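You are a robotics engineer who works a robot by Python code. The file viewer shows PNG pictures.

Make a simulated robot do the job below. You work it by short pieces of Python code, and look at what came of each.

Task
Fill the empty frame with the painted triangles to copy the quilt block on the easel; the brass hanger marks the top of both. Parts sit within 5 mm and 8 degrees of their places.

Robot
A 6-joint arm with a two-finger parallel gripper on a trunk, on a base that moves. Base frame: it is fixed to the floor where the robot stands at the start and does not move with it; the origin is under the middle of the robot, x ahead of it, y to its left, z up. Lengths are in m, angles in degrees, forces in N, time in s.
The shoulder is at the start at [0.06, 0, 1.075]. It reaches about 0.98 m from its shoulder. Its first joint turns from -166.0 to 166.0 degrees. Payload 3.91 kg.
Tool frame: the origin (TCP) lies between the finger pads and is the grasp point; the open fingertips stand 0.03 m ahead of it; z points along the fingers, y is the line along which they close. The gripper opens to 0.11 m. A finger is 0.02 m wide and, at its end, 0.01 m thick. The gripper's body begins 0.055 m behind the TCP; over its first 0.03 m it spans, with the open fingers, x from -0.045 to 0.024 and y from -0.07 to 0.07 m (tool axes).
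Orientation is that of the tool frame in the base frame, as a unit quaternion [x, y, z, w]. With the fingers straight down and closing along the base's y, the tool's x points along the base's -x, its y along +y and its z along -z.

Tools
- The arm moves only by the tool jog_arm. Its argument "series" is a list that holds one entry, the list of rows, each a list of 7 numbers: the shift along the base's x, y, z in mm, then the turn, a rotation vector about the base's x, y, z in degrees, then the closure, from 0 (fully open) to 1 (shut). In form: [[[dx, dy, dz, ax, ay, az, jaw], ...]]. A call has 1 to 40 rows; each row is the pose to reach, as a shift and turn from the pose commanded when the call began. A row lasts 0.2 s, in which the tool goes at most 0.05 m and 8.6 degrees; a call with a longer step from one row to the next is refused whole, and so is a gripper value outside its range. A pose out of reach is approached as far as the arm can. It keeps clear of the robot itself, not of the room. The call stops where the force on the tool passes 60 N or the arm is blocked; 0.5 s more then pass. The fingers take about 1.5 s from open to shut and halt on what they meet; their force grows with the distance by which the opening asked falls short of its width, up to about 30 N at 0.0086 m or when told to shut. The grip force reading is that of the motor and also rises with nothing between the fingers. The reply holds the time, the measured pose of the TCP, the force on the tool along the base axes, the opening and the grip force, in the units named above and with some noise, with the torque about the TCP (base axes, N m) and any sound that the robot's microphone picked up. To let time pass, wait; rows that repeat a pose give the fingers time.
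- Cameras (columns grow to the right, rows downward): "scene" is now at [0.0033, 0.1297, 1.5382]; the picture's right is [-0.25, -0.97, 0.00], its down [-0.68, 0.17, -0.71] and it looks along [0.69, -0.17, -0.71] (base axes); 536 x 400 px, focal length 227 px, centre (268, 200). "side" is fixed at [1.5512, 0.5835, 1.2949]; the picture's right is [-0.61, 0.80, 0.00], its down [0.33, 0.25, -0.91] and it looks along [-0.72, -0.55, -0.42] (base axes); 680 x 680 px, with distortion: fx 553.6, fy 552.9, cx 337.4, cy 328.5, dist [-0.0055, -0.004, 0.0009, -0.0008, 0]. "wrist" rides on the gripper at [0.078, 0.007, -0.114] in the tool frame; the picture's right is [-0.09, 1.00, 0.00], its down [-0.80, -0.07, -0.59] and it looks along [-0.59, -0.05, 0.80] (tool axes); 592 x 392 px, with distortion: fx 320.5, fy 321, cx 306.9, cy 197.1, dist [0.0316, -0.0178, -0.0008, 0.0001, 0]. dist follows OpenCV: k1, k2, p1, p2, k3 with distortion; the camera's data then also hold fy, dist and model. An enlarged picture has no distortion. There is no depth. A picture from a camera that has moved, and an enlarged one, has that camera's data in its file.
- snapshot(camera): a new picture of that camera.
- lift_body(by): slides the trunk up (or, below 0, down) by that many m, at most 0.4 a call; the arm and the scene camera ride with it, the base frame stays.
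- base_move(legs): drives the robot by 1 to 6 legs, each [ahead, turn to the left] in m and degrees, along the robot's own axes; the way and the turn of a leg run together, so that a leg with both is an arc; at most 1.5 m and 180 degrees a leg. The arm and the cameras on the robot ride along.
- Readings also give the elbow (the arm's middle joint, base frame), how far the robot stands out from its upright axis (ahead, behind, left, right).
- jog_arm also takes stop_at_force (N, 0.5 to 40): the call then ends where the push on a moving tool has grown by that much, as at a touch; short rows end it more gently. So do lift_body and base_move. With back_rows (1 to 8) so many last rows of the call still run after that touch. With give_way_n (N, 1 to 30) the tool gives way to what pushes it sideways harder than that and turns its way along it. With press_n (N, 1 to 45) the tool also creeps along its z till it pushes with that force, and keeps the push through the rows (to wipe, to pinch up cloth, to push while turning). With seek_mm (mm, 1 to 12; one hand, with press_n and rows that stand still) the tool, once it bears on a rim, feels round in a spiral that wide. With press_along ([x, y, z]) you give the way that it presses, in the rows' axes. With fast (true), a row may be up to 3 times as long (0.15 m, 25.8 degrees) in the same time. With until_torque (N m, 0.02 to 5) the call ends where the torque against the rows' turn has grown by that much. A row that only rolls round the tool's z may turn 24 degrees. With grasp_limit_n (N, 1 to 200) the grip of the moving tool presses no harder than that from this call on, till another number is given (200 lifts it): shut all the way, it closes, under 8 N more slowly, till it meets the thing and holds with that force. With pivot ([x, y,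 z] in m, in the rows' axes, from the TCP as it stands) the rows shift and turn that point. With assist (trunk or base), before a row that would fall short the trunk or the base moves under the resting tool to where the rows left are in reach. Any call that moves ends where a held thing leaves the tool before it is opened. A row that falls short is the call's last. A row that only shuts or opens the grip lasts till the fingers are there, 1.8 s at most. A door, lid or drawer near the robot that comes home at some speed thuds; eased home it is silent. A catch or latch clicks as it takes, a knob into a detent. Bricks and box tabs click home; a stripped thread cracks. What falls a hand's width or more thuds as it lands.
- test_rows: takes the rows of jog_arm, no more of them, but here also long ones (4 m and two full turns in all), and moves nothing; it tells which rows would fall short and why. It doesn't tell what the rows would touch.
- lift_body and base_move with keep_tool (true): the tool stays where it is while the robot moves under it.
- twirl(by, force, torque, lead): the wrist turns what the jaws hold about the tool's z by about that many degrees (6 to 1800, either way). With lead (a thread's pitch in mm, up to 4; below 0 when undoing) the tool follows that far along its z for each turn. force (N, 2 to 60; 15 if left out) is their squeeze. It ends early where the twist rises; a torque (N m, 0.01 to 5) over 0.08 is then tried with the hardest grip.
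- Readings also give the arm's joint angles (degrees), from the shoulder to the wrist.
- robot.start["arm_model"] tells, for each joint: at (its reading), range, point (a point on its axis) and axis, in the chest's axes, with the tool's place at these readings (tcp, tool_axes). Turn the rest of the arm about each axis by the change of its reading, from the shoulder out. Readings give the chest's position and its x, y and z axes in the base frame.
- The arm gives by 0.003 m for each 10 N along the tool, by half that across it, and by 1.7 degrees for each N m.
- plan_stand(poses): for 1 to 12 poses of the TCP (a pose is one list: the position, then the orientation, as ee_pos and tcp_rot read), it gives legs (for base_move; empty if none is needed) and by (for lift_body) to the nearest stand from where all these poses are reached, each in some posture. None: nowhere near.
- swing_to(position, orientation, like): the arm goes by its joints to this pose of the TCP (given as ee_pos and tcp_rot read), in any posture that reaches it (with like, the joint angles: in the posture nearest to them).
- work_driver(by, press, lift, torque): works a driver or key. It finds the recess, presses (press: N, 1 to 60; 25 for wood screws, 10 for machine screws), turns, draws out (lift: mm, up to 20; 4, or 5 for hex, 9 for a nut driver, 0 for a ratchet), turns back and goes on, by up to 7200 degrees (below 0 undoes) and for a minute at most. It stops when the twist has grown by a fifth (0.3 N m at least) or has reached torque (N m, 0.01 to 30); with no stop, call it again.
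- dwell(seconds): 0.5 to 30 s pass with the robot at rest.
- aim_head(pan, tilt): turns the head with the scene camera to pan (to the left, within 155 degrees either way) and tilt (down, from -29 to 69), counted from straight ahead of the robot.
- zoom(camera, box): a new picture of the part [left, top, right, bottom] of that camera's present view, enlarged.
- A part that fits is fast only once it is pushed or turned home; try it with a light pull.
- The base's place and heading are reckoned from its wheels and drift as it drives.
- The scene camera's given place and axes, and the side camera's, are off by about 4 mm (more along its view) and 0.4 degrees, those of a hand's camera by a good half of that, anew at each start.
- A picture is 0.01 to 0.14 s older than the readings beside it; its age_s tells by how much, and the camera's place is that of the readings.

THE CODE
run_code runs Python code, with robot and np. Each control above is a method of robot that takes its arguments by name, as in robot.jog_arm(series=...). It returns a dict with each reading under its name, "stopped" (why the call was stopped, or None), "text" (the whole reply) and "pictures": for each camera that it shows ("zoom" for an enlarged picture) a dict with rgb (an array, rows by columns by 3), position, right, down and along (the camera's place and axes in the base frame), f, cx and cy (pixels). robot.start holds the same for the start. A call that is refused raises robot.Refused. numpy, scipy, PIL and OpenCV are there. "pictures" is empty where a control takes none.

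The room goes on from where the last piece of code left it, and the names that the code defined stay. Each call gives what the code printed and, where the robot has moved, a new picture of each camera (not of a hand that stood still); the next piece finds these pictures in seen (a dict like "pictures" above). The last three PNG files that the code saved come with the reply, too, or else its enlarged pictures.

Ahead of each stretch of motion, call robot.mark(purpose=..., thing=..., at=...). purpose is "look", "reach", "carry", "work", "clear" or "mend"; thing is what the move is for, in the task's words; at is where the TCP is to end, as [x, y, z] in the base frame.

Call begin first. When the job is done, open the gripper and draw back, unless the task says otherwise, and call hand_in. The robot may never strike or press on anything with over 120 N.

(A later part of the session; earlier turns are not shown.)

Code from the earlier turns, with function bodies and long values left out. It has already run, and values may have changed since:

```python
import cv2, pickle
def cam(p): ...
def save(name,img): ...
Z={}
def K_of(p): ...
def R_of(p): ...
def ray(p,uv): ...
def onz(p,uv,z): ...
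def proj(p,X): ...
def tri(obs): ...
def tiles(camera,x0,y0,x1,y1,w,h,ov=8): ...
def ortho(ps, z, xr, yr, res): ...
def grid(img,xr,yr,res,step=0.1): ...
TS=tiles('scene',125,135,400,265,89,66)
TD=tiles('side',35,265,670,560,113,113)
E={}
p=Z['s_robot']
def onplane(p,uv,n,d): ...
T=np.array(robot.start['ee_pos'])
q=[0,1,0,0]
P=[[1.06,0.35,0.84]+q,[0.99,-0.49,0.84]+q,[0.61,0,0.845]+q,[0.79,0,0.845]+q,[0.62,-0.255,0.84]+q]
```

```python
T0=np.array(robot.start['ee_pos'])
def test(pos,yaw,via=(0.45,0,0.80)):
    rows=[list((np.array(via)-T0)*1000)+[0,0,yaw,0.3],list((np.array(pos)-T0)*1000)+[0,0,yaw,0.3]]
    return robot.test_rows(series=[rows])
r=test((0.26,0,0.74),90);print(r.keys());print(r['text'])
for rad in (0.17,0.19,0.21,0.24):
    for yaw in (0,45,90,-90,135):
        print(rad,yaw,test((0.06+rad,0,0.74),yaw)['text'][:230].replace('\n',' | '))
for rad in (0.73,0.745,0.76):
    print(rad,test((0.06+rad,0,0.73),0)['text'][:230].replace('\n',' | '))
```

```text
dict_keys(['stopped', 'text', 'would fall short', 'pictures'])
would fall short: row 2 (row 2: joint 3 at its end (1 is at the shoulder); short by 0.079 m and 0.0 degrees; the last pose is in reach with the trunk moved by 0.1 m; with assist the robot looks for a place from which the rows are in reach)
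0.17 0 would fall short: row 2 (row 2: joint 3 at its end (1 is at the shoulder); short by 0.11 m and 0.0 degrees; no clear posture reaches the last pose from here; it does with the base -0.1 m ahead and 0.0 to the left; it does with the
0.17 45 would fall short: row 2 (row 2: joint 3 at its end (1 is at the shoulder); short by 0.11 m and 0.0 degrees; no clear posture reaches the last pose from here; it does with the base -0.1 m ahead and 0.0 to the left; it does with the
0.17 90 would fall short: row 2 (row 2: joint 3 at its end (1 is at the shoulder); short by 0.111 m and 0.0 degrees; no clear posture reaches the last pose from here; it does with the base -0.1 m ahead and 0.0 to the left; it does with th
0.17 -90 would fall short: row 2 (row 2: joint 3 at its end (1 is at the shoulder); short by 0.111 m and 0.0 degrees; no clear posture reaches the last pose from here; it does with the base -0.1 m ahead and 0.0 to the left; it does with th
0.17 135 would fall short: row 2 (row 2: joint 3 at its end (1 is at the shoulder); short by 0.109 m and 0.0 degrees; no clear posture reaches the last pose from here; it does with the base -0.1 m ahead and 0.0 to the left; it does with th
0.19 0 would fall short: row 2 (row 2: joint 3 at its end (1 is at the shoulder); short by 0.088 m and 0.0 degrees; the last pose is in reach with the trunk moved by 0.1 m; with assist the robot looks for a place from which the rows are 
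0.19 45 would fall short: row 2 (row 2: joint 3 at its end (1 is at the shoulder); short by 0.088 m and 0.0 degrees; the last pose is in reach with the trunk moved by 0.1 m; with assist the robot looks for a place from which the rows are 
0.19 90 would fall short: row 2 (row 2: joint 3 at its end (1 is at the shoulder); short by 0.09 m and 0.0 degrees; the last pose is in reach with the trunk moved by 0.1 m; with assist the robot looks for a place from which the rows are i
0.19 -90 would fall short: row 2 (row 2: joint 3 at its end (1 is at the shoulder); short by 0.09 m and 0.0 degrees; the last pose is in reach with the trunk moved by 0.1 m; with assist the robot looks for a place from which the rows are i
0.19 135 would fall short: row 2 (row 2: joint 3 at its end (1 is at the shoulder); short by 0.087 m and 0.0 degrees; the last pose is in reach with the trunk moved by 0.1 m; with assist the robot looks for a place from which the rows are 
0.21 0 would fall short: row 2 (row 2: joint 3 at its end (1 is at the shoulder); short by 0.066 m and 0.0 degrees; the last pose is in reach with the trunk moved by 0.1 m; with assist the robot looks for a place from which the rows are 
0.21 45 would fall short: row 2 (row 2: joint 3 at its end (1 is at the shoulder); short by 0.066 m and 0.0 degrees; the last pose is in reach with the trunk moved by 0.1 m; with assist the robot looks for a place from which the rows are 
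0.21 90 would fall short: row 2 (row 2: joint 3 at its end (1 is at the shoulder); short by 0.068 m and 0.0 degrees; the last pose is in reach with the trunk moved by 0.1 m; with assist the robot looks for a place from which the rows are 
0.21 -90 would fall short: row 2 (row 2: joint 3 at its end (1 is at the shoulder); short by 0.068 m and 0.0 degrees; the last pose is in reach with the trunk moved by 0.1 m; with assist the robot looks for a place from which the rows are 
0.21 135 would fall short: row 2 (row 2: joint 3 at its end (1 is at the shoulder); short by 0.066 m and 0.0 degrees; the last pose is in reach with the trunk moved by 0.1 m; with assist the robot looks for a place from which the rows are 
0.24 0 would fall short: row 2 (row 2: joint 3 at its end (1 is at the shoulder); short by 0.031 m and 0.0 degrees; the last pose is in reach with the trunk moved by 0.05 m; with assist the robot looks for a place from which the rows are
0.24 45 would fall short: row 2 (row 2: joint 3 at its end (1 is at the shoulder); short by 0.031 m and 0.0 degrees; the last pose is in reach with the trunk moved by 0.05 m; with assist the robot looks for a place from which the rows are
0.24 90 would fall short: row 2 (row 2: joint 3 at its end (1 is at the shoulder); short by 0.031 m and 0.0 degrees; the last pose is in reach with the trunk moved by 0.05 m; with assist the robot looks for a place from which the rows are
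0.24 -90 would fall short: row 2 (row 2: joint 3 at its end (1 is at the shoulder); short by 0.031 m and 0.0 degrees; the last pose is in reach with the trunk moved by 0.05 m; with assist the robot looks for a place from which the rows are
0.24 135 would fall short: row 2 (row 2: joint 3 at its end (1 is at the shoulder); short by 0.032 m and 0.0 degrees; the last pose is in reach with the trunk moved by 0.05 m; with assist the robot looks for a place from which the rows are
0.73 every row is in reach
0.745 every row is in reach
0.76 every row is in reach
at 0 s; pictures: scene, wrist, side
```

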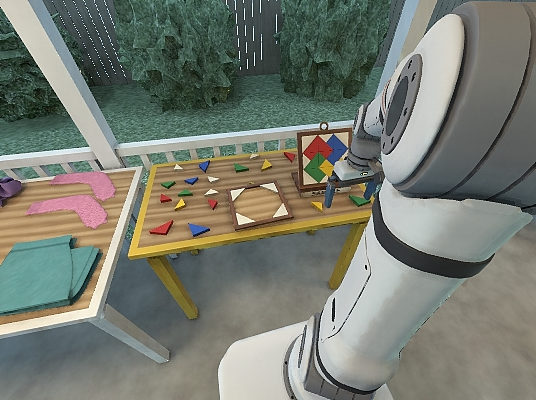

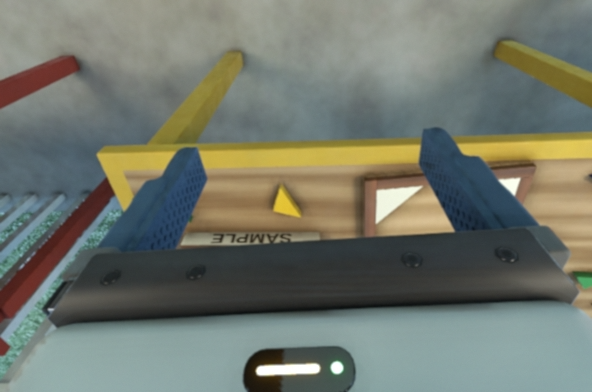

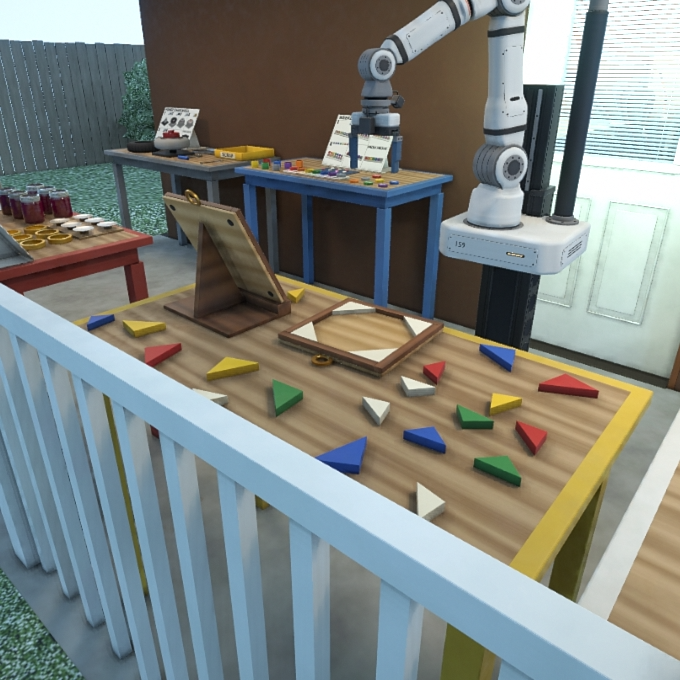

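```python
from scipy.optimize import least_squares
from scipy.ndimage import map_coordinates, gaussian_filter1d
from scipy.spatial.transform import Rotation as Rot
def verts(x,y,th,h,z):
    u=np.array([np.cos(np.radians(th)),np.sin(np.radians(th))]);v=np.array([-u[1],u[0]]);o=np.array([x,y])
    V=np.array([o+h/2*u,o-h/2*u+h*v,o-h/2*u-h*v])   # apex, then counter-clockwise
    return np.c_[V,np.full(3,z)]
def prism_edges(V,t,c,bottom=True,vert=True):
    B=V-[0,0,t];E=[];vis=[]
    for i in range(3):
        a,b=V[i],V[(i+1)%3];d=b-a;n=np.array([d[1],-d[0],0]);n/=np.linalg.norm(n)
        w=c-(a+b)/2; s=n@w/np.linalg.norm(w); vis.append(s)
        E.append(('t',i))
        if s>0.06 and bottom:E.append(('b',i))
    if vert:
        for i in range(3):
            if vis[i]*vis[i-1]<0 and max(vis[i],vis[i-1])>0.1:E.append(('v',i))
    return E
def edge3(V,t,e):
    k,i=e
    if k=='t':return V[i],V[(i+1)%3]
    if k=='b':return V[i]-[0,0,t],V[(i+1)%3]-[0,0,t]
    return V[i],V[i]-[0,0,t]
def fimg(p):
    if 'F' not in p: p['F']=cv2.GaussianBlur(p['rgb'].astype(np.float32),(0,0),0.8)
    return p['F']
def find_edge(p,A,B,r,n=None,occ=None,thr=2.0,trim=0.08,sig=None):
    a,b=proj(p,[A,B]);L=np.linalg.norm(b-a)
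    if L<8:return np.zeros((0,2))
    if n is None:n=int(np.clip(L/7,3,40))
    s=np.linspace(trim,1-trim,n);X=A+s[:,None]*(B-A)
    if occ is not None:X=X[~occ(p,X)]
    if len(X)==0:return np.zeros((0,2))
    uv=proj(p,X);t=(b-a)/L;nn=np.array([-t[1],t[0]]);F=fimg(p);H,W=F.shape[:2]
    m=r+4;uv=uv[(uv[:,0]>m)&(uv[:,0]<W-m)&(uv[:,1]>m)&(uv[:,1]<H-m)]
    if len(uv)==0:return np.zeros((0,2))
    k=np.arange(-r-1.5,r+1.51,0.5);w=np.arange(-3,3.1,1.)
    G=uv[:,None,None,:]+k[None,:,None,None]*nn+w[None,None,:,None]*t-0.5
    pr=np.stack([map_coordinates(F[...,c],[G[...,1],G[...,0]],order=1,mode='nearest').mean(2) for c in range(3)],-1)
    g=np.linalg.norm(gaussian_filter1d(pr,1.2,axis=1,order=1),axis=2)*2
    out=[];wt=np.exp(-0.5*(k/(sig or r))**2)
    for j in range(len(uv)):
        gj=g[j];pk=np.where((gj[1:-1]>=gj[:-2])&(gj[1:-1]>gj[2:])&(gj[1:-1]>thr)&(np.abs(k[1:-1])<=r))[0]+1
        if len(pk)==0:continue
        i=pk[np.argmax(np.sqrt(gj[pk])*wt[pk]*np.minimum(1,gj[pk]/8)**0.5)]
        d=0.5*(gj[i-1]-gj[i+1])/(gj[i-1]-2*gj[i]+gj[i+1]-1e-9)
        out.append(uv[j]+(k[i]+0.5*d)*nn)
    return np.array(out).reshape(-1,2)
def line_res(p,A,B,uv):
    # distance in mm at the edge's range
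    a,b=proj(p,[A,B]);t=(b-a)/np.linalg.norm(b-a);nn=np.array([-t[1],t[0]])
    return (uv-a)@nn*(((A+B)/2-p['position'])@p['along'])/p['f']*1000
def pxmm(p,X):return p['f']/((X-p['position'])@p['along'])/1000
def fit_piece(ps,q,free=(0,1,2),radii=(3,1.5,0.8),occ=None,bottom=True,vert=True,fs=0.25):
    # q = x,y,theta,h,ztop,thickness
    q=np.array(q,float);free=list(free);sc=np.array([1e-3,1e-3,1,1e-3,1e-3,1e-3])
    for rr in radii:
        V=verts(*q[:5]);obs=[]
        for p in ps:
            r=max(2.0,rr*pxmm(p,V.mean(0)))
            for e in prism_edges(V,q[5],p['position'],bottom,vert):
                uv=find_edge(p,*edge3(V,q[5],e),r,occ=occ)
                if len(uv):obs.append((p,e,uv))
        if not obs:return q,None,[]
        q0=q.copy()
        def f(d):
            qq=q0.copy();qq[free]+=d*sc[free];V=verts(*qq[:5])
            return np.concatenate([line_res(p,*edge3(V,qq[5],e),uv) for p,e,uv in obs]+[d*0.02])
        s=least_squares(f,np.zeros(len(free)),loss='cauchy',f_scale=max(fs,rr/4))
        q[free]+=s.x*sc[free]
    res=s.fun[:-len(free)]
    return q,(round(float(np.median(np.abs(res))),3),len(res)),obs
def draw(p,items,obs=None,scale=1):
    im=cv2.resize(p['rgb'],None,fx=scale,fy=scale,interpolation=cv2.INTER_CUBIC) if scale!=1 else p['rgb'].copy()
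    for A,B,col in items:
        a,b=(proj(p,[A,B])*scale-0.5)*16
        if np.abs([a,b]).max()<1e6:cv2.line(im,tuple(int(v) for v in a),tuple(int(v) for v in b),col,1,cv2.LINE_AA,4)
    for o in obs or []:
        if o[0] is p:
            for uv in o[2]:cv2.circle(im,tuple(int(v) for v in (uv*scale-0.5)*16),16,(255,0,255),-1,cv2.LINE_AA,4)
    return im
def items_of(q,p,col=(0,255,255),bottom=True):
    V=verts(*q[:5]);return [edge3(V,q[5],e)+(col,) for e in prism_edges(V,q[5],p['position'],bottom,bottom)]
def o2w(u,v):return np.array([1.2-v*0.0008,0.6-u*0.0008])
raw={'RL1':[(272,714),(186,686),(297,636)],'RL2':[(1111,216),(1041,170),(1060,293)],'BL1':[(399,762),(374,680),(479,739)],'BL2':[(444,179),(519,140),(482,260)],
'GL1':[(677,301),(675,216),(761,297)],'GL2':[(1286,777),(1279,691),(1372,760)],'YL1':[(919,305),(894,226),(840,332)],'YL2':[(1302,293),(1220,268),(1200,353)],
'W1':[(288,185),(300,130),(345,202)],'W2':[(508,373),(495,317),(566,361)],'W3':[(505,441),(466,484),(549,482)],'W4':[(816,139),(788,190),(868,165)],
'RS1':[(224,470),(223,413),(283,471)],'RS2':[(532,553),(482,526),(504,606)],'GS1':[(257,358),(214,316),(297,317)],'GS2':[(361,406),(317,444),(400,455)],
'BS1':[(398,357),(353,318),(436,310)],'BS2':[(1397,258),(1352,220),(1360,303)],'YS1':[(360,537),(339,483),(305,556)],'YS2':[(1096,710),(1042,689),(1072,766)]}
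raw['YL2']=[(1220,268),(1302,293),(1200,353)]
PC={}
for k,v in raw.items():
    a,b,c=[o2w(*x) for x in v];m=(b+c)/2;o=(a+m)/2;d=c-b;n=np.array([-d[1],d[0]]);n*=np.sign(n@(a-m))
    PC[k]=np.array([o[0],o[1],np.degrees(np.arctan2(n[1],n[0])),0.0477 if k[1]=='L' else 0.0332,0.8155,0.016])
for k,q in PC.items():
    s=k
    for nm,TT in (('scene',TS),('side',TD)):
        if nm=='scene' and k in('YL2','BS2'):continue
        if nm=='side' and k in('GL2','W4'):continue
        ps=[p for p in TT if (lambda uv:((uv>0)&(uv<p['rgb'].shape[1::-1])).all(1).any())(proj(p,verts(*q[:5])))]
        qq,info,obs=fit_piece(ps,q,free=(0,1,2,3,5),radii=(3,2,1.2,1))
        s+=' | %s %s %s'%(nm,np.round(qq*[1e3,1e3,1,1e3,1e3,1e3],1)[[0,1,2,3,5]],info)
    print(s)
```

```text
RL1 | scene [ 649.5  398.  -156.3   48.2   15.4] (0.066, 80) | side [ 650.1  396.1 -156.7   48.    15.2] (0.033, 176)
RL2 | scene [1021.9 -266.1  -79.1   48.3   15.6] (0.07, 71) | side [1018.9 -266.1  -79.3   46.3   15.7] (0.042, 83)
BL1 | scene [612.3 271.4 150.4  48.5  15.5] (0.023, 72) | side [610.6 270.9 150.1  48.8  15.5] (0.07, 117)
BL2 | scene [1051.   223.    71.2   48.2   15.8] (0.051, 68) | side [1046.7  219.6   70.9   47.6   17.6] (0.086, 165)
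GL1 | scene [976.8  42.2 136.9  48.5  15.6] (0.045, 49) | side [971.1  39.9 136.2  49.   15. ] (0.038, 116)
GL2 | scene [ 599.  -446.9  144.2   48.6   15.6] (0.082, 102)
YL1 | scene [ 966.3 -114.5 -117.4   48.4   16.1] (0.049, 42) | side [ 971.1 -116.3 -117.6   37.1   15.3] (0.044, 128)
YL2 | side [ 962.2 -388.3   30.4   48.4   15. ] (0.06, 147)
W1 | scene [1058.3  356.7  121.6   33.7   14.4] (0.101, 32) | side [1056.6  353.4  121.3   33.6   18.4] (0.062, 130)
W2 | scene [914.7 184.7 148.6  33.9  14.2] (0.075, 63) | side [910.8 182.2 148.2  33.8  15.2] (0.061, 113)
W3 | scene [829.6 195.2   2.3  33.9  16.2] (0.073, 77) | side [826.3 193.3   1.5  34.   15.2] (0.059, 118)
W4 | scene [1073.3  -57.5   17.4   34.1   14.4] (0.066, 35)
RS1 | scene [834.7 410.2 134.9  33.7  15.4] (0.085, 63) | side [834.6 407.7 134.8  33.4  15.5] (0.12, 130)
RS2 | scene [752.7 190.2 -74.7  33.8  15.7] (0.113, 79) | side [749.6 188.4 -74.7  33.6  15.4] (0.084, 120)
GS1 | scene [930.9 396.6 179.5  33.7  15.5] (0.044, 46) | side [929.6 393.4 179.2  33.2  17. ] (0.101, 161)
GS2 | scene [857.8 312.2  -7.2  33.7  15.6] (0.136, 69) | side [856.2 309.8  -8.   33.5  15.3] (0.05, 165)
BS1 | scene [ 932.1  283.3 -175.    33.7   15.5] (0.04, 45) | side [ 929.2  280.2 -175.3   33.3   15.7] (0.109, 134)
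BS2 | side [ 992.6 -501.3  -85.4   33.7   15.6] (0.026, 85)
YS1 | scene [ 776.7  328.1 -115.9   33.8   15.7] (0.061, 45) | side [ 775.8  326.1 -116.5   34.1   15.1] (0.042, 109)
YS2 | scene [ 624.7 -262.   -66.4   34.    14.8] (0.057, 45) | side [ 623.8 -262.3  -66.6   41.    15.1] (0.055, 54)
at 0 s; pictures: none, as the robot has not moved
```

```python
for k in PC:
    q=PC[k];q[3]=0.0484 if k[1]=='L' else 0.0338;q[5]=0.0155
    TT=TD if k in('YL2','BS2') else TS
    ps=[p for p in TT if (lambda uv:((uv>0)&(uv<p['rgb'].shape[1::-1])).all(1).any())(proj(p,verts(*q[:5])))]
    PC[k]=fit_piece(ps,q,radii=(3,2,1.2,1))[0]
def R2(th):
    c,s=np.cos(np.radians(th)),np.sin(np.radians(th));return np.array([[c,-s],[s,c]])
# frame parameters: x,y,theta,ztop,inner half,outer half,corner leg,depth
def f2w(F,xy,dz=0):
    xy=np.atleast_2d(xy);return np.c_[xy@R2(F[2]).T+F[:2],np.full(len(xy),F[3]+dz)]
def frame_edges(F):
    a,b,L,d=F[4:8];E={}
    for i in range(4):
        R=R2(90*i)
        def w(pts,dz=0):return tuple(f2w(F,np.array(pts)@R.T,dz))
        n=R2(F[2]+90*i)@[1,0];nd=R2(F[2]+90*i+45)@[1,0]
        E['out',i]=w([(b,-b),(b,b)])+(None,)
        E['inA',i]=w([(a,a-L),(a,a)])+(None,)
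        E['inB',i]=w([(a,-a),(a,-a+L)])+(None,)
        E['inM',i]=w([(a,-a+L),(a,a-L)])+(None,)
        E['hyp',i]=w([(a,a-L),(a-L,a)])+(None,)
        E['inMb',i]=w([(a,-a+L),(a,a-L)],-d)+(-n,)
        E['hypb',i]=w([(a,a-L),(a-L,a)],-d)+(-nd,)
    return E
def fit_frame(ps,F,free=(0,1,2),radii=(3,1.5,0.8),occ=None,kinds=('out','inA','inB','hyp'),fs=0.25):
    F=np.array(F,float);free=list(free);sc=np.array([1e-3,1e-3,0.5]+[1e-3]*5)
    for rr in radii:
        E=frame_edges(F);obs=[]
        for p in ps:
            for e,(A,B,n) in E.items():
                if e[0] not in kinds:continue
                if n is not None:
                    w=p['position']-(A+B)/2
                    if n@w[:2]/np.linalg.norm(w)<0.2:continue
                if min((A-p['position'])@p['along'],(B-p['position'])@p['along'])<0.02:continue
                uv=find_edge(p,A,B,max(2,rr*pxmm(p,(A+B)/2)),occ=occ,trim=0.05)
                if len(uv):obs.append((p,e,uv))
        F0=F.copy()
        def f(d):
            G=F0.copy();G[free]+=d*sc[free];E=frame_edges(G)
            return np.concatenate([line_res(p,*E[e][:2],uv) for p,e,uv in obs]+[d*0.02])
        s=least_squares(f,np.zeros(len(free)),loss='cauchy',f_scale=max(fs,rr/4));F[free]+=s.x*sc[free]
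    res=s.fun[:-len(free)]
    return F,(round(float(np.median(np.abs(res))),3),len(res)),obs
F0=[0.699,0,1.2,0.8225,0.1055,0.1235,0.070,0.010]
allk=('out','inA','inB','hyp','inM','inMb','hypb')
for nm,ps in (('scene',[Z['c_frame']]),('side',[Z['s_frame']])):
    F,info,obs=fit_frame(ps,F0,free=(0,1,2),radii=(4,3,2),kinds=('inA','inB','hyp'))
    F,info,obs=fit_frame(ps,F,free=(0,1,2,4,5,6,7),radii=(2,1.5,1.2),kinds=allk)
    print(nm,F*[1e3,1e3,1,1e3,1e3,1e3,1e3,1e3],info)
    save('f_%s.png'%nm,draw(ps[0],[(A,B,(0,255,255)) for A,B,n in frame_edges(F).values()],obs,2))
    if nm=='scene':FR=F.copy()
```

```text
scene [699.3037  -0.8525   1.5524 822.5    105.6639 123.6147  69.8302   9.9949] (0.17, 343)
side [699.3493   0.4236   1.1027 822.5    105.2748 122.7929  69.9992  10.4013] (0.115, 440)
at 0 s; pictures: f_scene.png, f_side.png
```

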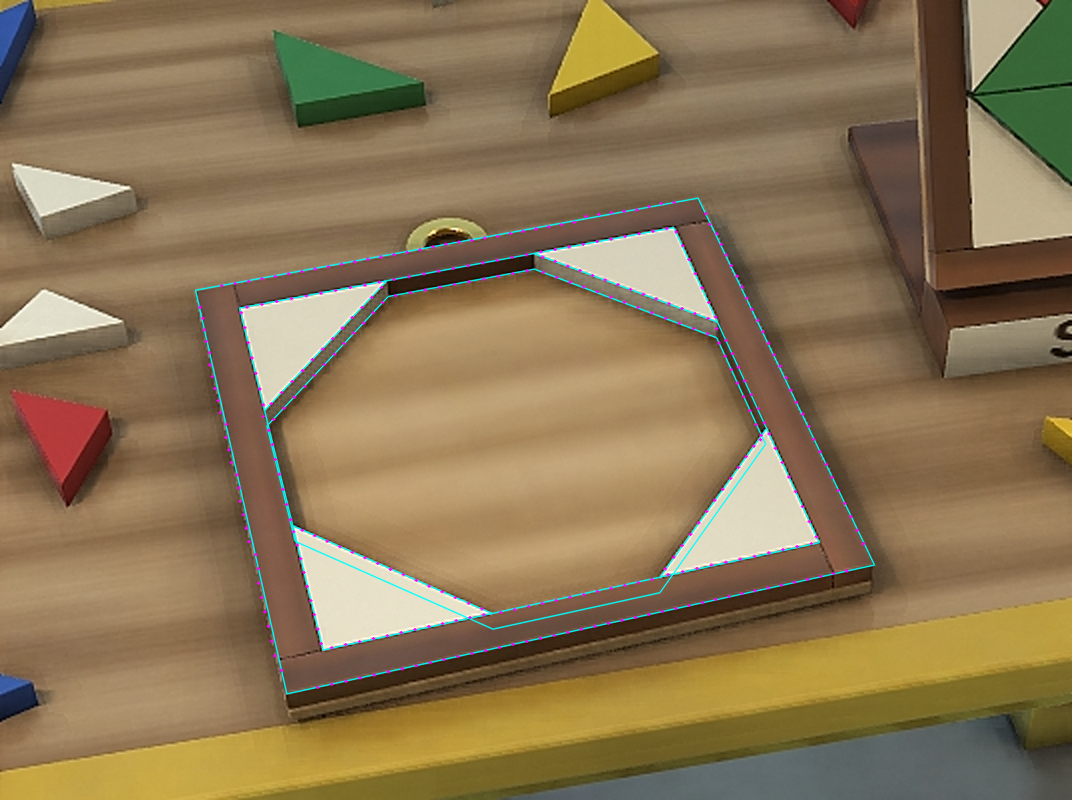

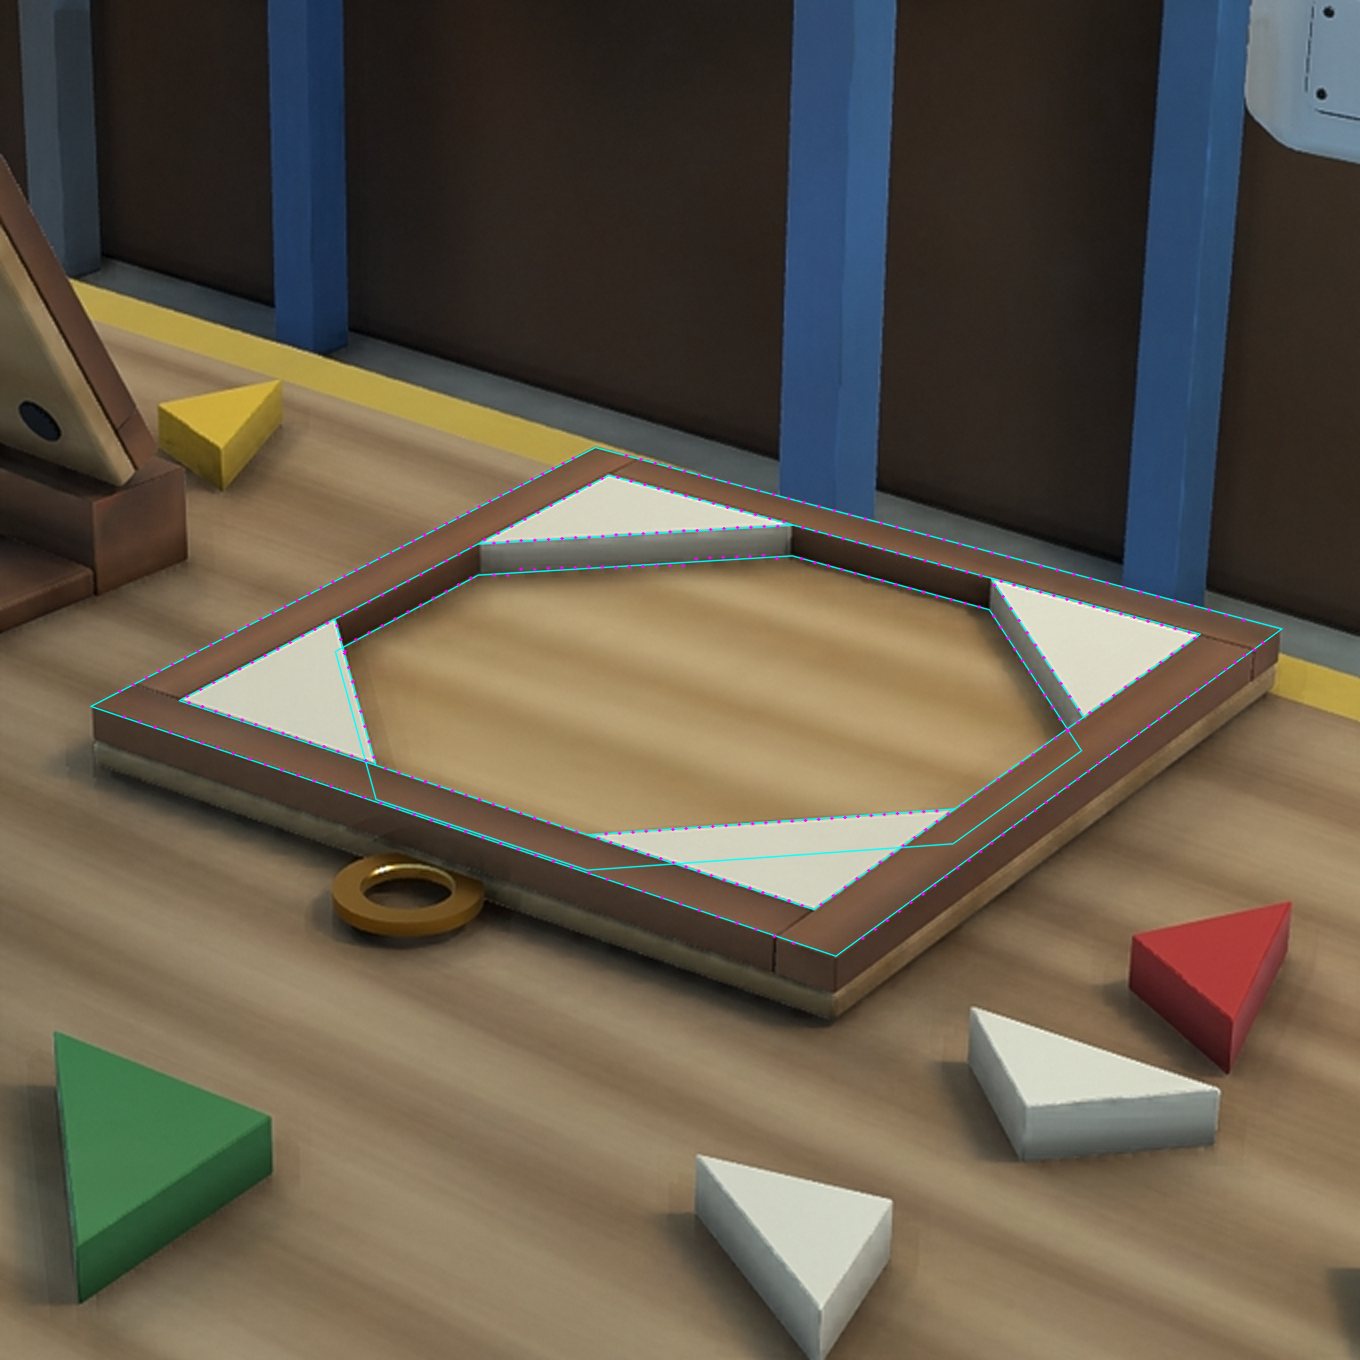

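```python
# easel as a cloud of points (outline of board, hanger, fin)
def seg(a,b,n=25):return np.linspace(np.array(a,float),np.array(b,float),n)
TL=np.array([0.8246,-0.2047,1.063]);TR=np.array([0.8073,-0.4458,1.063]);BL=np.array([0.700,-0.198,0.845]);BR=BL+TR-TL;bk=np.array([0.016,-0.001,-0.009])
EAS=[seg(BL+(BR-BL)*s+o,TL+(TR-TL)*s+o) for s in np.linspace(0,1,25) for o in (0*bk,bk)]
EAS+=[np.array([[0.842,-0.331,1.088],[0.838,-0.315,1.075],[0.836,-0.347,1.075]]),seg([0.83,-0.33,1.02],[0.862,-0.333,0.81])]
EAS+=[seg([0.694,-0.201,z],[0.677,-0.442,z]) for z in (0.81,0.835)]+[seg([0.872,-0.2145,0.812],[0.854,-0.451,0.812]),seg([0.872,-0.2145,0.812],[0.694,-0.201,0.812])]
EAS=np.vstack(EAS)
def dseg(P,a,b):
    d=b-a;t=np.clip((P-a)@d/(d@d),0,1);return np.linalg.norm(P-a-t[:,None]*d,axis=1).min()
def arm_clear(S,T,psi,P=None):
    P=EAS if P is None else P
    S=np.array(S,float);T=np.array(T,float);W=T+[0,0,0.205];h=W-S;r=np.hypot(*h[:2]);e=np.r_[h[:2]/r,0];d=np.linalg.norm(h)
    if d>0.772 or d<0.295:return dict(d=round(d,3),reach=False,fore=-1,wrist=-1,hand=-1)
    aw=np.arccos((0.372**2+d*d-0.402**2)/(2*0.372*d))+np.arctan2(-h[2],r)+np.radians(5.8)
    Ef=W+0.37*(-np.cos(aw)*e+np.sin(aw)*np.array([0,0,1.]))
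    tx=np.r_[R2(psi)@[-1,0],0];ty=np.r_[R2(psi)@[0,1],0];up=np.array([0,0,1.])
    hand=min(dseg(P,T+0.08*up-0.055*ty,T+0.08*up+0.055*ty)-0.035,dseg(P,T+0.125*up+0.085*tx,T+0.13*up)-0.025,dseg(P,T+0.07*up-0.03*tx,T+0.1*up-0.03*tx)-0.025,dseg(P,T+0.08*up,W)-0.045,dseg(P,T-0.02*up,T+0.05*up)-0.035)
    return dict(d=round(d,3),fore=round(dseg(P,W,Ef)-0.045,3),wrist=round(np.linalg.norm(P-W,axis=1).min()-0.062,3),hand=round(hand,3))
for S in ((0.46,0,1.18),(0.46,0,1.15),(0.33,0,1.18)):
    print(S)
    for k in ('YL2','BS2','RL2','W1','W4','BL2','GS1','YS2','GL2','YL1'):
        q=PC[k];print('  ',k,[(int((q[2]-90*s+180)%360-180),arm_clear(S,[q[0],q[1],0.841],q[2]-90*s)) for s in (1,-1)])
```

```text
(0.46, 0, 1.18)
   YL2 [(-59, {'d': np.float64(0.649), 'fore': np.float64(0.037), 'wrist': np.float64(0.072), 'hand': np.float64(0.057)}), (120, {'d': np.float64(0.649), 'fore': np.float64(0.037), 'wrist': np.float64(0.072), 'hand': np.float64(0.068)})]
   BS2 [(-175, {'d': np.float64(0.744), 'fore': np.float64(0.045), 'wrist': np.float64(0.116), 'hand': np.float64(0.113)}), (4, {'d': np.float64(0.744), 'fore': np.float64(0.045), 'wrist': np.float64(0.116), 'hand': np.float64(0.108)})]
   RL2 [(-169, {'d': np.float64(0.636), 'fore': np.float64(0.104), 'wrist': np.float64(0.123), 'hand': np.float64(0.119)}), (10, {'d': np.float64(0.636), 'fore': np.float64(0.104), 'wrist': np.float64(0.123), 'hand': np.float64(0.085)})]
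   W1 [(31, {'d': np.float64(0.709), 'fore': np.float64(0.432), 'wrist': np.float64(0.541), 'hand': np.float64(0.52)}), (-148, {'d': np.float64(0.709), 'fore': np.float64(0.432), 'wrist': np.float64(0.541), 'hand': np.float64(0.542)})]
   W4 [(-72, {'d': np.float64(0.63), 'fore': np.float64(0.198), 'wrist': np.float64(0.214), 'hand': np.float64(0.197)}), (107, {'d': np.float64(0.63), 'fore': np.float64(0.198), 'wrist': np.float64(0.214), 'hand': np.float64(0.197)})]
   BL2 [(-18, {'d': np.float64(0.646), 'fore': np.float64(0.379), 'wrist': np.float64(0.416), 'hand': np.float64(0.397)}), (161, {'d': np.float64(0.646), 'fore': np.float64(0.379), 'wrist': np.float64(0.416), 'hand': np.float64(0.397)})]
   GS1 [(89, {'d': np.float64(0.63), 'fore': np.float64(0.497), 'wrist': np.float64(0.547), 'hand': np.float64(0.505)}), (-90, {'d': np.float64(0.63), 'fore': np.float64(0.497), 'wrist': np.float64(0.547), 'hand': np.float64(0.561)})]
   YS2 [(-156, {'d': np.float64(0.337), 'fore': np.float64(0.116), 'wrist': np.float64(0.099), 'hand': np.float64(0.03)}), (23, {'d': np.float64(0.337), 'fore': np.float64(0.116), 'wrist': np.float64(0.099), 'hand': np.float64(0.03)})]
   GL2 [(54, {'d': np.float64(0.487), 'fore': np.float64(0.128), 'wrist': np.float64(0.111), 'hand': np.float64(0.043)}), (-125, {'d': np.float64(0.487), 'fore': np.float64(0.128), 'wrist': np.float64(0.111), 'hand': np.float64(0.043)})]
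   YL1 [(152, {'d': np.float64(0.536), 'fore': np.float64(0.104), 'wrist': np.float64(0.093), 'hand': np.float64(0.103)}), (-27, {'d': np.float64(0.536), 'fore': np.float64(0.104), 'wrist': np.float64(0.093), 'hand': np.float64(0.103)})]
(0.46, 0, 1.15)
   YL2 [(-59, {'d': np.float64(0.643), 'fore': np.float64(0.034), 'wrist': np.float64(0.072), 'hand': np.float64(0.057)}), (120, {'d': np.float64(0.643), 'fore': np.float64(0.034), 'wrist': np.float64(0.072), 'hand': np.float64(0.068)})]
   BS2 [(-175, {'d': np.float64(0.739), 'fore': np.float64(0.042), 'wrist': np.float64(0.116), 'hand': np.float64(0.113)}), (4, {'d': np.float64(0.739), 'fore': np.float64(0.042), 'wrist': np.float64(0.116), 'hand': np.float64(0.108)})]
   RL2 [(-169, {'d': np.float64(0.63), 'fore': np.float64(0.101), 'wrist': np.float64(0.123), 'hand': np.float64(0.119)}), (10, {'d': np.float64(0.63), 'fore': np.float64(0.101), 'wrist': np.float64(0.123), 'hand': np.float64(0.085)})]
   W1 [(31, {'d': np.float64(0.704), 'fore': np.float64(0.426), 'wrist': np.float64(0.541), 'hand': np.float64(0.52)}), (-148, {'d': np.float64(0.704), 'fore': np.float64(0.426), 'wrist': np.float64(0.541), 'hand': np.float64(0.542)})]
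   W4 [(-72, {'d': np.float64(0.625), 'fore': np.float64(0.195), 'wrist': np.float64(0.214), 'hand': np.float64(0.197)}), (107, {'d': np.float64(0.625), 'fore': np.float64(0.195), 'wrist': np.float64(0.214), 'hand': np.float64(0.197)})]
   BL2 [(-18, {'d': np.float64(0.64), 'fore': np.float64(0.374), 'wrist': np.float64(0.416), 'hand': np.float64(0.397)}), (161, {'d': np.float64(0.64), 'fore': np.float64(0.374), 'wrist': np.float64(0.416), 'hand': np.float64(0.397)})]
   GS1 [(89, {'d': np.float64(0.624), 'fore': np.float64(0.491), 'wrist': np.float64(0.547), 'hand': np.float64(0.505)}), (-90, {'d': np.float64(0.624), 'fore': np.float64(0.491), 'wrist': np.float64(0.547), 'hand': np.float64(0.561)})]
   YS2 [(-156, {'d': np.float64(0.327), 'fore': np.float64(0.116), 'wrist': np.float64(0.099), 'hand': np.float64(0.03)}), (23, {'d': np.float64(0.327), 'fore': np.float64(0.116), 'wrist': np.float64(0.099), 'hand': np.float64(0.03)})]
   GL2 [(54, {'d': np.float64(0.479), 'fore': np.float64(0.128), 'wrist': np.float64(0.111), 'hand': np.float64(0.043)}), (-125, {'d': np.float64(0.479), 'fore': np.float64(0.128), 'wrist': np.float64(0.111), 'hand': np.float64(0.043)})]
   YL1 [(152, {'d': np.float64(0.529), 'fore': np.float64(0.103), 'wrist': np.float64(0.093), 'hand': np.float64(0.103)}), (-27, {'d': np.float64(0.529), 'fore': np.float64(0.103), 'wrist': np.float64(0.093), 'hand': np.float64(0.103)})]
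(0.33, 0, 1.18)
   YL2 [(-59, {'d': np.float64(0.754), 'fore': np.float64(-0.013), 'wrist': np.float64(0.072), 'hand': np.float64(0.057)}), (120, {'d': np.float64(0.754), 'fore': np.float64(-0.013), 'wrist': np.float64(0.072), 'hand': np.float64(0.068)})]
   BS2 [(-175, {'d': np.float64(0.842), 'reach': False, 'fore': -1, 'wrist': -1, 'hand': -1}), (4, {'d': np.float64(0.842), 'reach': False, 'fore': -1, 'wrist': -1, 'hand': -1})]
   RL2 [(-169, {'d': np.float64(0.753), 'fore': np.float64(0.044), 'wrist': np.float64(0.123), 'hand': np.float64(0.119)}), (10, {'d': np.float64(0.753), 'fore': np.float64(0.044), 'wrist': np.float64(0.123), 'hand': np.float64(0.085)})]
   W1 [(31, {'d': np.float64(0.822), 'reach': False, 'fore': -1, 'wrist': -1, 'hand': -1}), (-148, {'d': np.float64(0.822), 'reach': False, 'fore': -1, 'wrist': -1, 'hand': -1})]
   W4 [(-72, {'d': np.float64(0.758), 'fore': np.float64(0.147), 'wrist': np.float64(0.214), 'hand': np.float64(0.197)}), (107, {'d': np.float64(0.758), 'fore': np.float64(0.147), 'wrist': np.float64(0.214), 'hand': np.float64(0.197)})]
   BL2 [(-18, {'d': np.float64(0.766), 'fore': np.float64(0.319), 'wrist': np.float64(0.416), 'hand': np.float64(0.397)}), (161, {'d': np.float64(0.766), 'fore': np.float64(0.319), 'wrist': np.float64(0.416), 'hand': np.float64(0.397)})]
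   GS1 [(89, {'d': np.float64(0.732), 'fore': np.float64(0.456), 'wrist': np.float64(0.547), 'hand': np.float64(0.505)}), (-90, {'d': np.float64(0.732), 'fore': np.float64(0.456), 'wrist': np.float64(0.547), 'hand': np.float64(0.561)})]
   YS2 [(-156, {'d': np.float64(0.417), 'fore': np.float64(0.116), 'wrist': np.float64(0.099), 'hand': np.float64(0.03)}), (23, {'d': np.float64(0.417), 'fore': np.float64(0.116), 'wrist': np.float64(0.099), 'hand': np.float64(0.03)})]
   GL2 [(54, {'d': np.float64(0.539), 'fore': np.float64(0.128), 'wrist': np.float64(0.111), 'hand': np.float64(0.043)}), (-125, {'d': np.float64(0.539), 'fore': np.float64(0.128), 'wrist': np.float64(0.111), 'hand': np.float64(0.043)})]
   YL1 [(152, {'d': np.float64(0.66), 'fore': np.float64(0.091), 'wrist': np.float64(0.093), 'hand': np.float64(0.103)}), (-27, {'d': np.float64(0.66), 'fore': np.float64(0.091), 'wrist': np.float64(0.093), 'hand': np.float64(0.103)})]
at 0 s; pictures: none, as the robot has not moved
```

```python
robot.mark(purpose='reach',thing='painted triangles',at=[0.773,-0.194,1.209])
r=robot.lift_body(by=0.10);print(r['text'])
r=robot.base_move(legs=[[0.39,0]]);print(r['text'])
LAST=r
```

```text
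clock: 1.8
ee_pos: [0.3834, -0.1947, 1.2103]
tcp_rot: [0.0, 1.0, 0.0, 0.0]
force: [-0.3, -0.4, 0.2]
ft_torque: [-0.02, 0.01, 0.04]
gripper_width: 0.1098
grasp_force: 0.2
joint angles: [30.9, 0.5, 0.0, 120.8, 0.0, 58.7, -30.9]
elbow: [0.0929, -0.0193, 1.5742]
trunk travel left (down, up): [-0.6, 0.01]
robot x, y, heading: [-0.0001, 0.0014, -0.1]
stands out: [0.44, 0.26, 0.263, 0.264]
chest position: [0.0001, 0.0001, 1.1752]
chest axes: [[1.0, 0.0, 0.0], [0.0, 1.0, -0.0001], [0.0, 0.0001, 1.0]]
head pan, tilt: [-14.3, 44.9]
clock: 4.7
ee_pos: [0.7644, -0.1926, 1.2093]
tcp_rot: [-0.002, 1.0, 0.0, 0.0]
force: [-0.3, 0.7, -0.1]
ft_torque: [-0.02, -0.02, 0.0]
gripper_width: 0.1098
grasp_force: 0.1
joint angles: [30.9, 0.5, 0.0, 120.8, 0.0, 58.8, -30.9]
elbow: [0.4767, -0.0206, 1.5735]
trunk travel left (down, up): [-0.6, 0.01]
robot x, y, heading: [0.3795, 0.0027, 0.2]
stands out: [0.441, 0.26, 0.263, 0.264]
chest position: [0.3813, -0.0006, 1.1753]
chest axes: [[1.0, 0.0047, -0.0009], [-0.0047, 1.0, 0.0], [0.0009, 0.0, 1.0]]
head pan, tilt: [-14.3, 44.9]
at 5 s; pictures: scene, wrist, side
```

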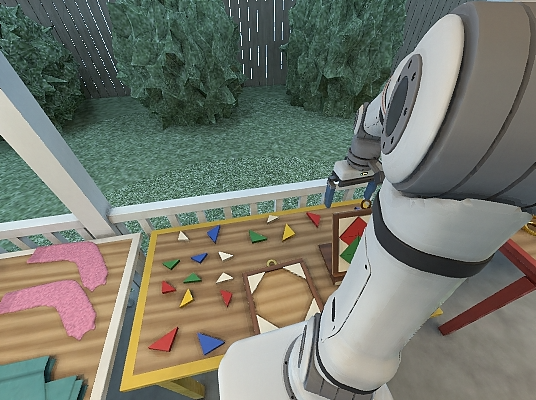

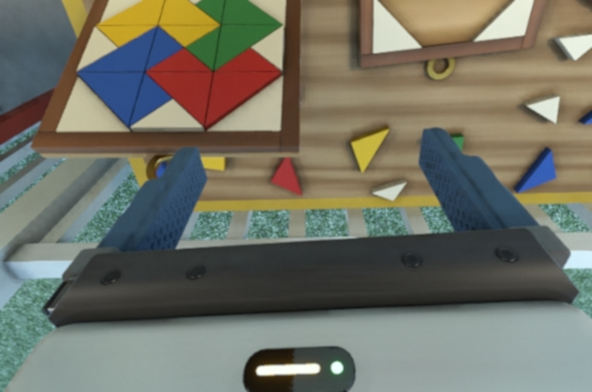

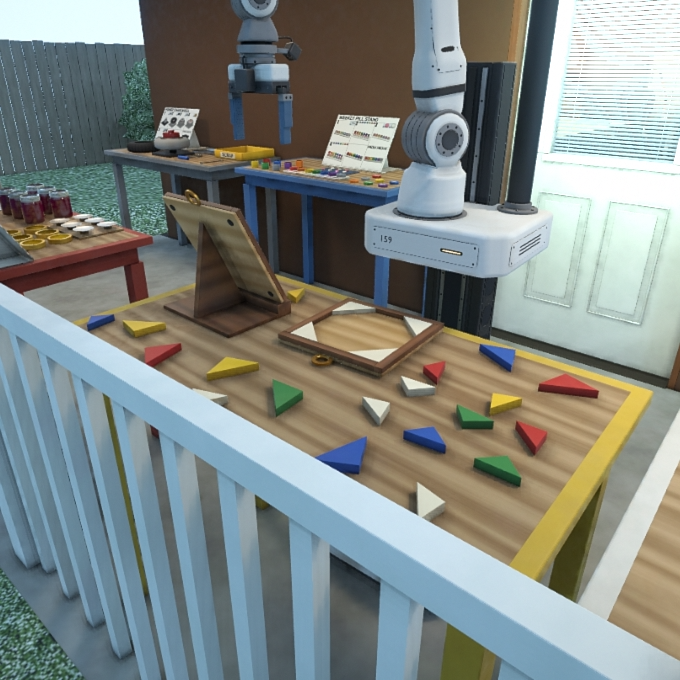

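```python
import time
for i in range(5):
    t=time.time();r=robot.snapshot(camera='wrist');p=r['pictures']['wrist'];print(r.get('clock'),r.get('ee_pos'),r.get('tcp_rot'),p['position'],p['right'],p['along'],p['age_s'],round(time.time()-t,2))
print(r['text'],r.keys())
print(cam(seen['wrist']))
r=robot.zoom(camera='wrist',box=[30,0,310,185]);print(cam(r['pictures']['zoom']))
```

```text
None None None [ 0.6871 -0.187   1.3244] [0.0832 0.9965 0.0008] [ 0.5924 -0.0489 -0.8042] 0.039 1.12
None None None [ 0.6871 -0.187   1.3244] [0.0832 0.9965 0.0008] [ 0.5924 -0.0489 -0.8042] 0.039 0.72
None None None [ 0.6871 -0.187   1.3244] [0.0832 0.9965 0.0008] [ 0.5924 -0.0489 -0.8042] 0.039 0.57
None None None [ 0.6871 -0.187   1.3244] [0.0832 0.9965 0.0008] [ 0.5924 -0.0489 -0.8042] 0.039 1.04
None None None [ 0.6871 -0.187   1.3244] [0.0832 0.9965 0.0008] [ 0.5924 -0.0489 -0.8042] 0.039 0.64
taken dict_keys(['stopped', 'text', 'taken', 'pictures'])
{'position': array([ 0.6871, -0.187 ,  1.3244]), 'right': array([0.0832, 0.9965, 0.0008]), 'down': array([ 0.8013, -0.0674,  0.5944]), 'along': array([ 0.5924, -0.0489, -0.8042]), 'f': 320.5, 'cx': 306.9, 'cy': 197.1, 'fy': 321.0, 'dist': array([ 0.0316, -0.0178, -0.0008,  0.0001,  0.    ]), 'model': 'radial', 'age_s': 0.039}
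{'position': array([ 0.6871, -0.187 ,  1.3244]), 'right': array([0.0832, 0.9965, 0.0008]), 'down': array([ 0.8013, -0.0674,  0.5944]), 'along': array([ 0.5924, -0.0489, -0.8042]), 'f': 686.6, 'cx': 585.3, 'cy': 417.2, 'age_s': 0.039}
at 5 s; pictures: 088_zoom.png
```

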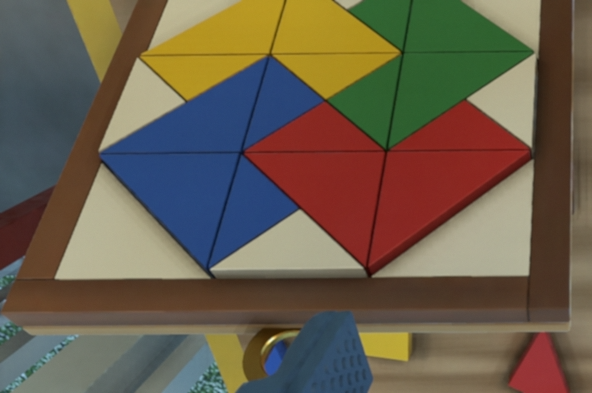

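```python
p0=robot.start['pictures']['wrist']
Rt0=np.array([[-1,0,0],[0,1,0],[0,0,-1.]])
RCT=R_of(p0)@Rt0            # rows: camera axes in tool frame (nominal)
CT=np.array([0.078,0.0066,-0.1139])
def toolpose(p):
    # tool pose from the reported pose of the wrist camera
    R=R_of(p).T@RCT
    return p['position']-R@CT,R
CAL=np.zeros(6)   # mm in tool axes, degrees in tool axes
def corr(p,cal=None):
    cal=CAL if cal is None else cal
    T,R=p['T'],p['R'];Rc=R@Rot.from_rotvec(np.radians(cal[3:])).as_matrix()@RCT.T
    p['position']=T+R@(CT+cal[:3]*1e-3);p['right'],p['down'],p['along']=Rc.T
    return p
def wzoom(box,w):
    box=[float(np.clip(box[0],0,590)),float(np.clip(box[1],0,390)),float(np.clip(box[2],2,592)),float(np.clip(box[3],2,392))]
    p=dict(robot.zoom(camera='wrist',box=[int(round(b)) for b in box])['pictures']['zoom'])
    p['T'],p['R']=toolpose(p);p['w']=w
    return corr(p)
def wnow():
    p=dict(robot.snapshot(camera='wrist')['pictures']['wrist']);p['T'],p['R']=toolpose(p);return corr(p)
def wz_at(pn,X,w,m=8):
    uv=proj(pn,X);lo=uv.min(0)-m;hi=uv.max(0)+m;c=(lo+hi)/2;s=np.maximum(hi-lo,[99,66])/2
    return wzoom(np.r_[c-s,c+s],w)
def hit_box(o,D,lo,hi):
    D=np.where(np.abs(D)<1e-9,1e-9,D);t1=(np.array(lo)-o)/D;t2=(np.array(hi)-o)/D
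    a=np.minimum(t1,t2).max(1);b=np.maximum(t1,t2).min(1);return (a<b)&(a<1)&(b>0)
def occ_hand(p,X,m=0.002):
    o=(p['position']-p['T'])@p['R'];D=(X-p['T'])@p['R']-o;w=p['w']/2;h=np.zeros(len(X),bool)
    for s in(1,-1):
        for th,z0,z1 in((0.010,-0.0,0.03),(0.018,-0.06,0.004)):
            y=sorted([s*(w-m),s*(w+th+m)]);h|=hit_box(o,D,[-0.01-m,y[0],z0],[0.01+m,y[1],z1+m])
    return h|hit_box(o,D,[-0.05,-0.075,-0.09],[0.026,0.075,-0.053])
def finger_edges(p,G):
    # G: x,y,z offsets of the pad tips' middle (m), yaw (deg), half width of pad (m)
    w=p['w']/2;E={};Rz=Rot.from_euler('z',G[3],degrees=True).as_matrix()
    def W(v):return p['T']+p['R']@(Rz@np.array(v)+[G[0],G[1],G[2]+0.03])
    for s in(1,-1):
        E['tip',s]=(W([-G[4],s*w,0]),W([G[4],s*w,0]))
        E['far',s]=(W([-G[4],s*w,0]),W([-G[4],s*w,-0.022]))
        E['front',s]=(W([G[4],s*(w+0.001),0]),W([G[4],s*(w+0.0035),0]))
    return E
def fit_fingers(ps,G,free=(0,1,2,3,4),radii=(3,2,1,0.6)):
    G=np.array(G,float);free=list(free);sc=np.array([1e-3,1e-3,1e-3,0.5,1e-3])
    for rr in radii:
        obs=[(p,e,find_edge(p,A,B,max(2,rr*pxmm(p,A)),trim=0.15,thr=4)) for p in ps for e,(A,B) in finger_edges(p,G).items()]
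        obs=[o for o in obs if len(o[2])];G0=G.copy()
        def f(d):
            g=G0.copy();g[free]+=d*sc[free]
            return np.concatenate([line_res(p,*finger_edges(p,g)[e],uv) for p,e,uv in obs]+[d*0.02])
        s=least_squares(f,np.zeros(len(free)),loss='cauchy',f_scale=max(0.15,rr/4));G[free]+=s.x*sc[free]
    return G,(np.median(np.abs(s.fun)),len(s.fun)),obs
pn=wnow();print(pn['T'],pn['R'])
FV=[wzoom([135,135,235,201],0.1098),wzoom([390,118,490,184],0.1098)]
G,info,obs=fit_fingers(FV,[-0.0025,0,-0.002,0,0.0095]);print(G*[1e3,1e3,1e3,1,1e3],info)
save('a.png',np.hstack([draw(p,[e+((0,255,255),) for e in finger_edges(p,G).values()],obs) for p in FV]))
V0=[wzoom(b,0.1098) for b in([345,0,455,85],[440,0,560,85],[335,115,425,205],[250,145,330,205],[510,25,592,135],[500,135,592,205])]
save('b.png',np.vstack([np.hstack([draw(p,sum([items_of(q,p) for q in PC.values()],[])+[(A,B,(0,255,255)) for A,B,n in frame_edges(FR).values()]) for p in V0[i:i+3]]) for i in(0,3)]))
```

```text
[ 0.7651 -0.1932  1.2105] [[-1.     -0.003   0.0001]
 [-0.003   1.      0.0011]
 [-0.0001  0.0011 -1.    ]]
[-1.13    1.0523 -1.3386 -0.003   9.5566] (np.float64(0.01093317798130281), 111)
at 5 s; pictures: a.png, b.png
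```

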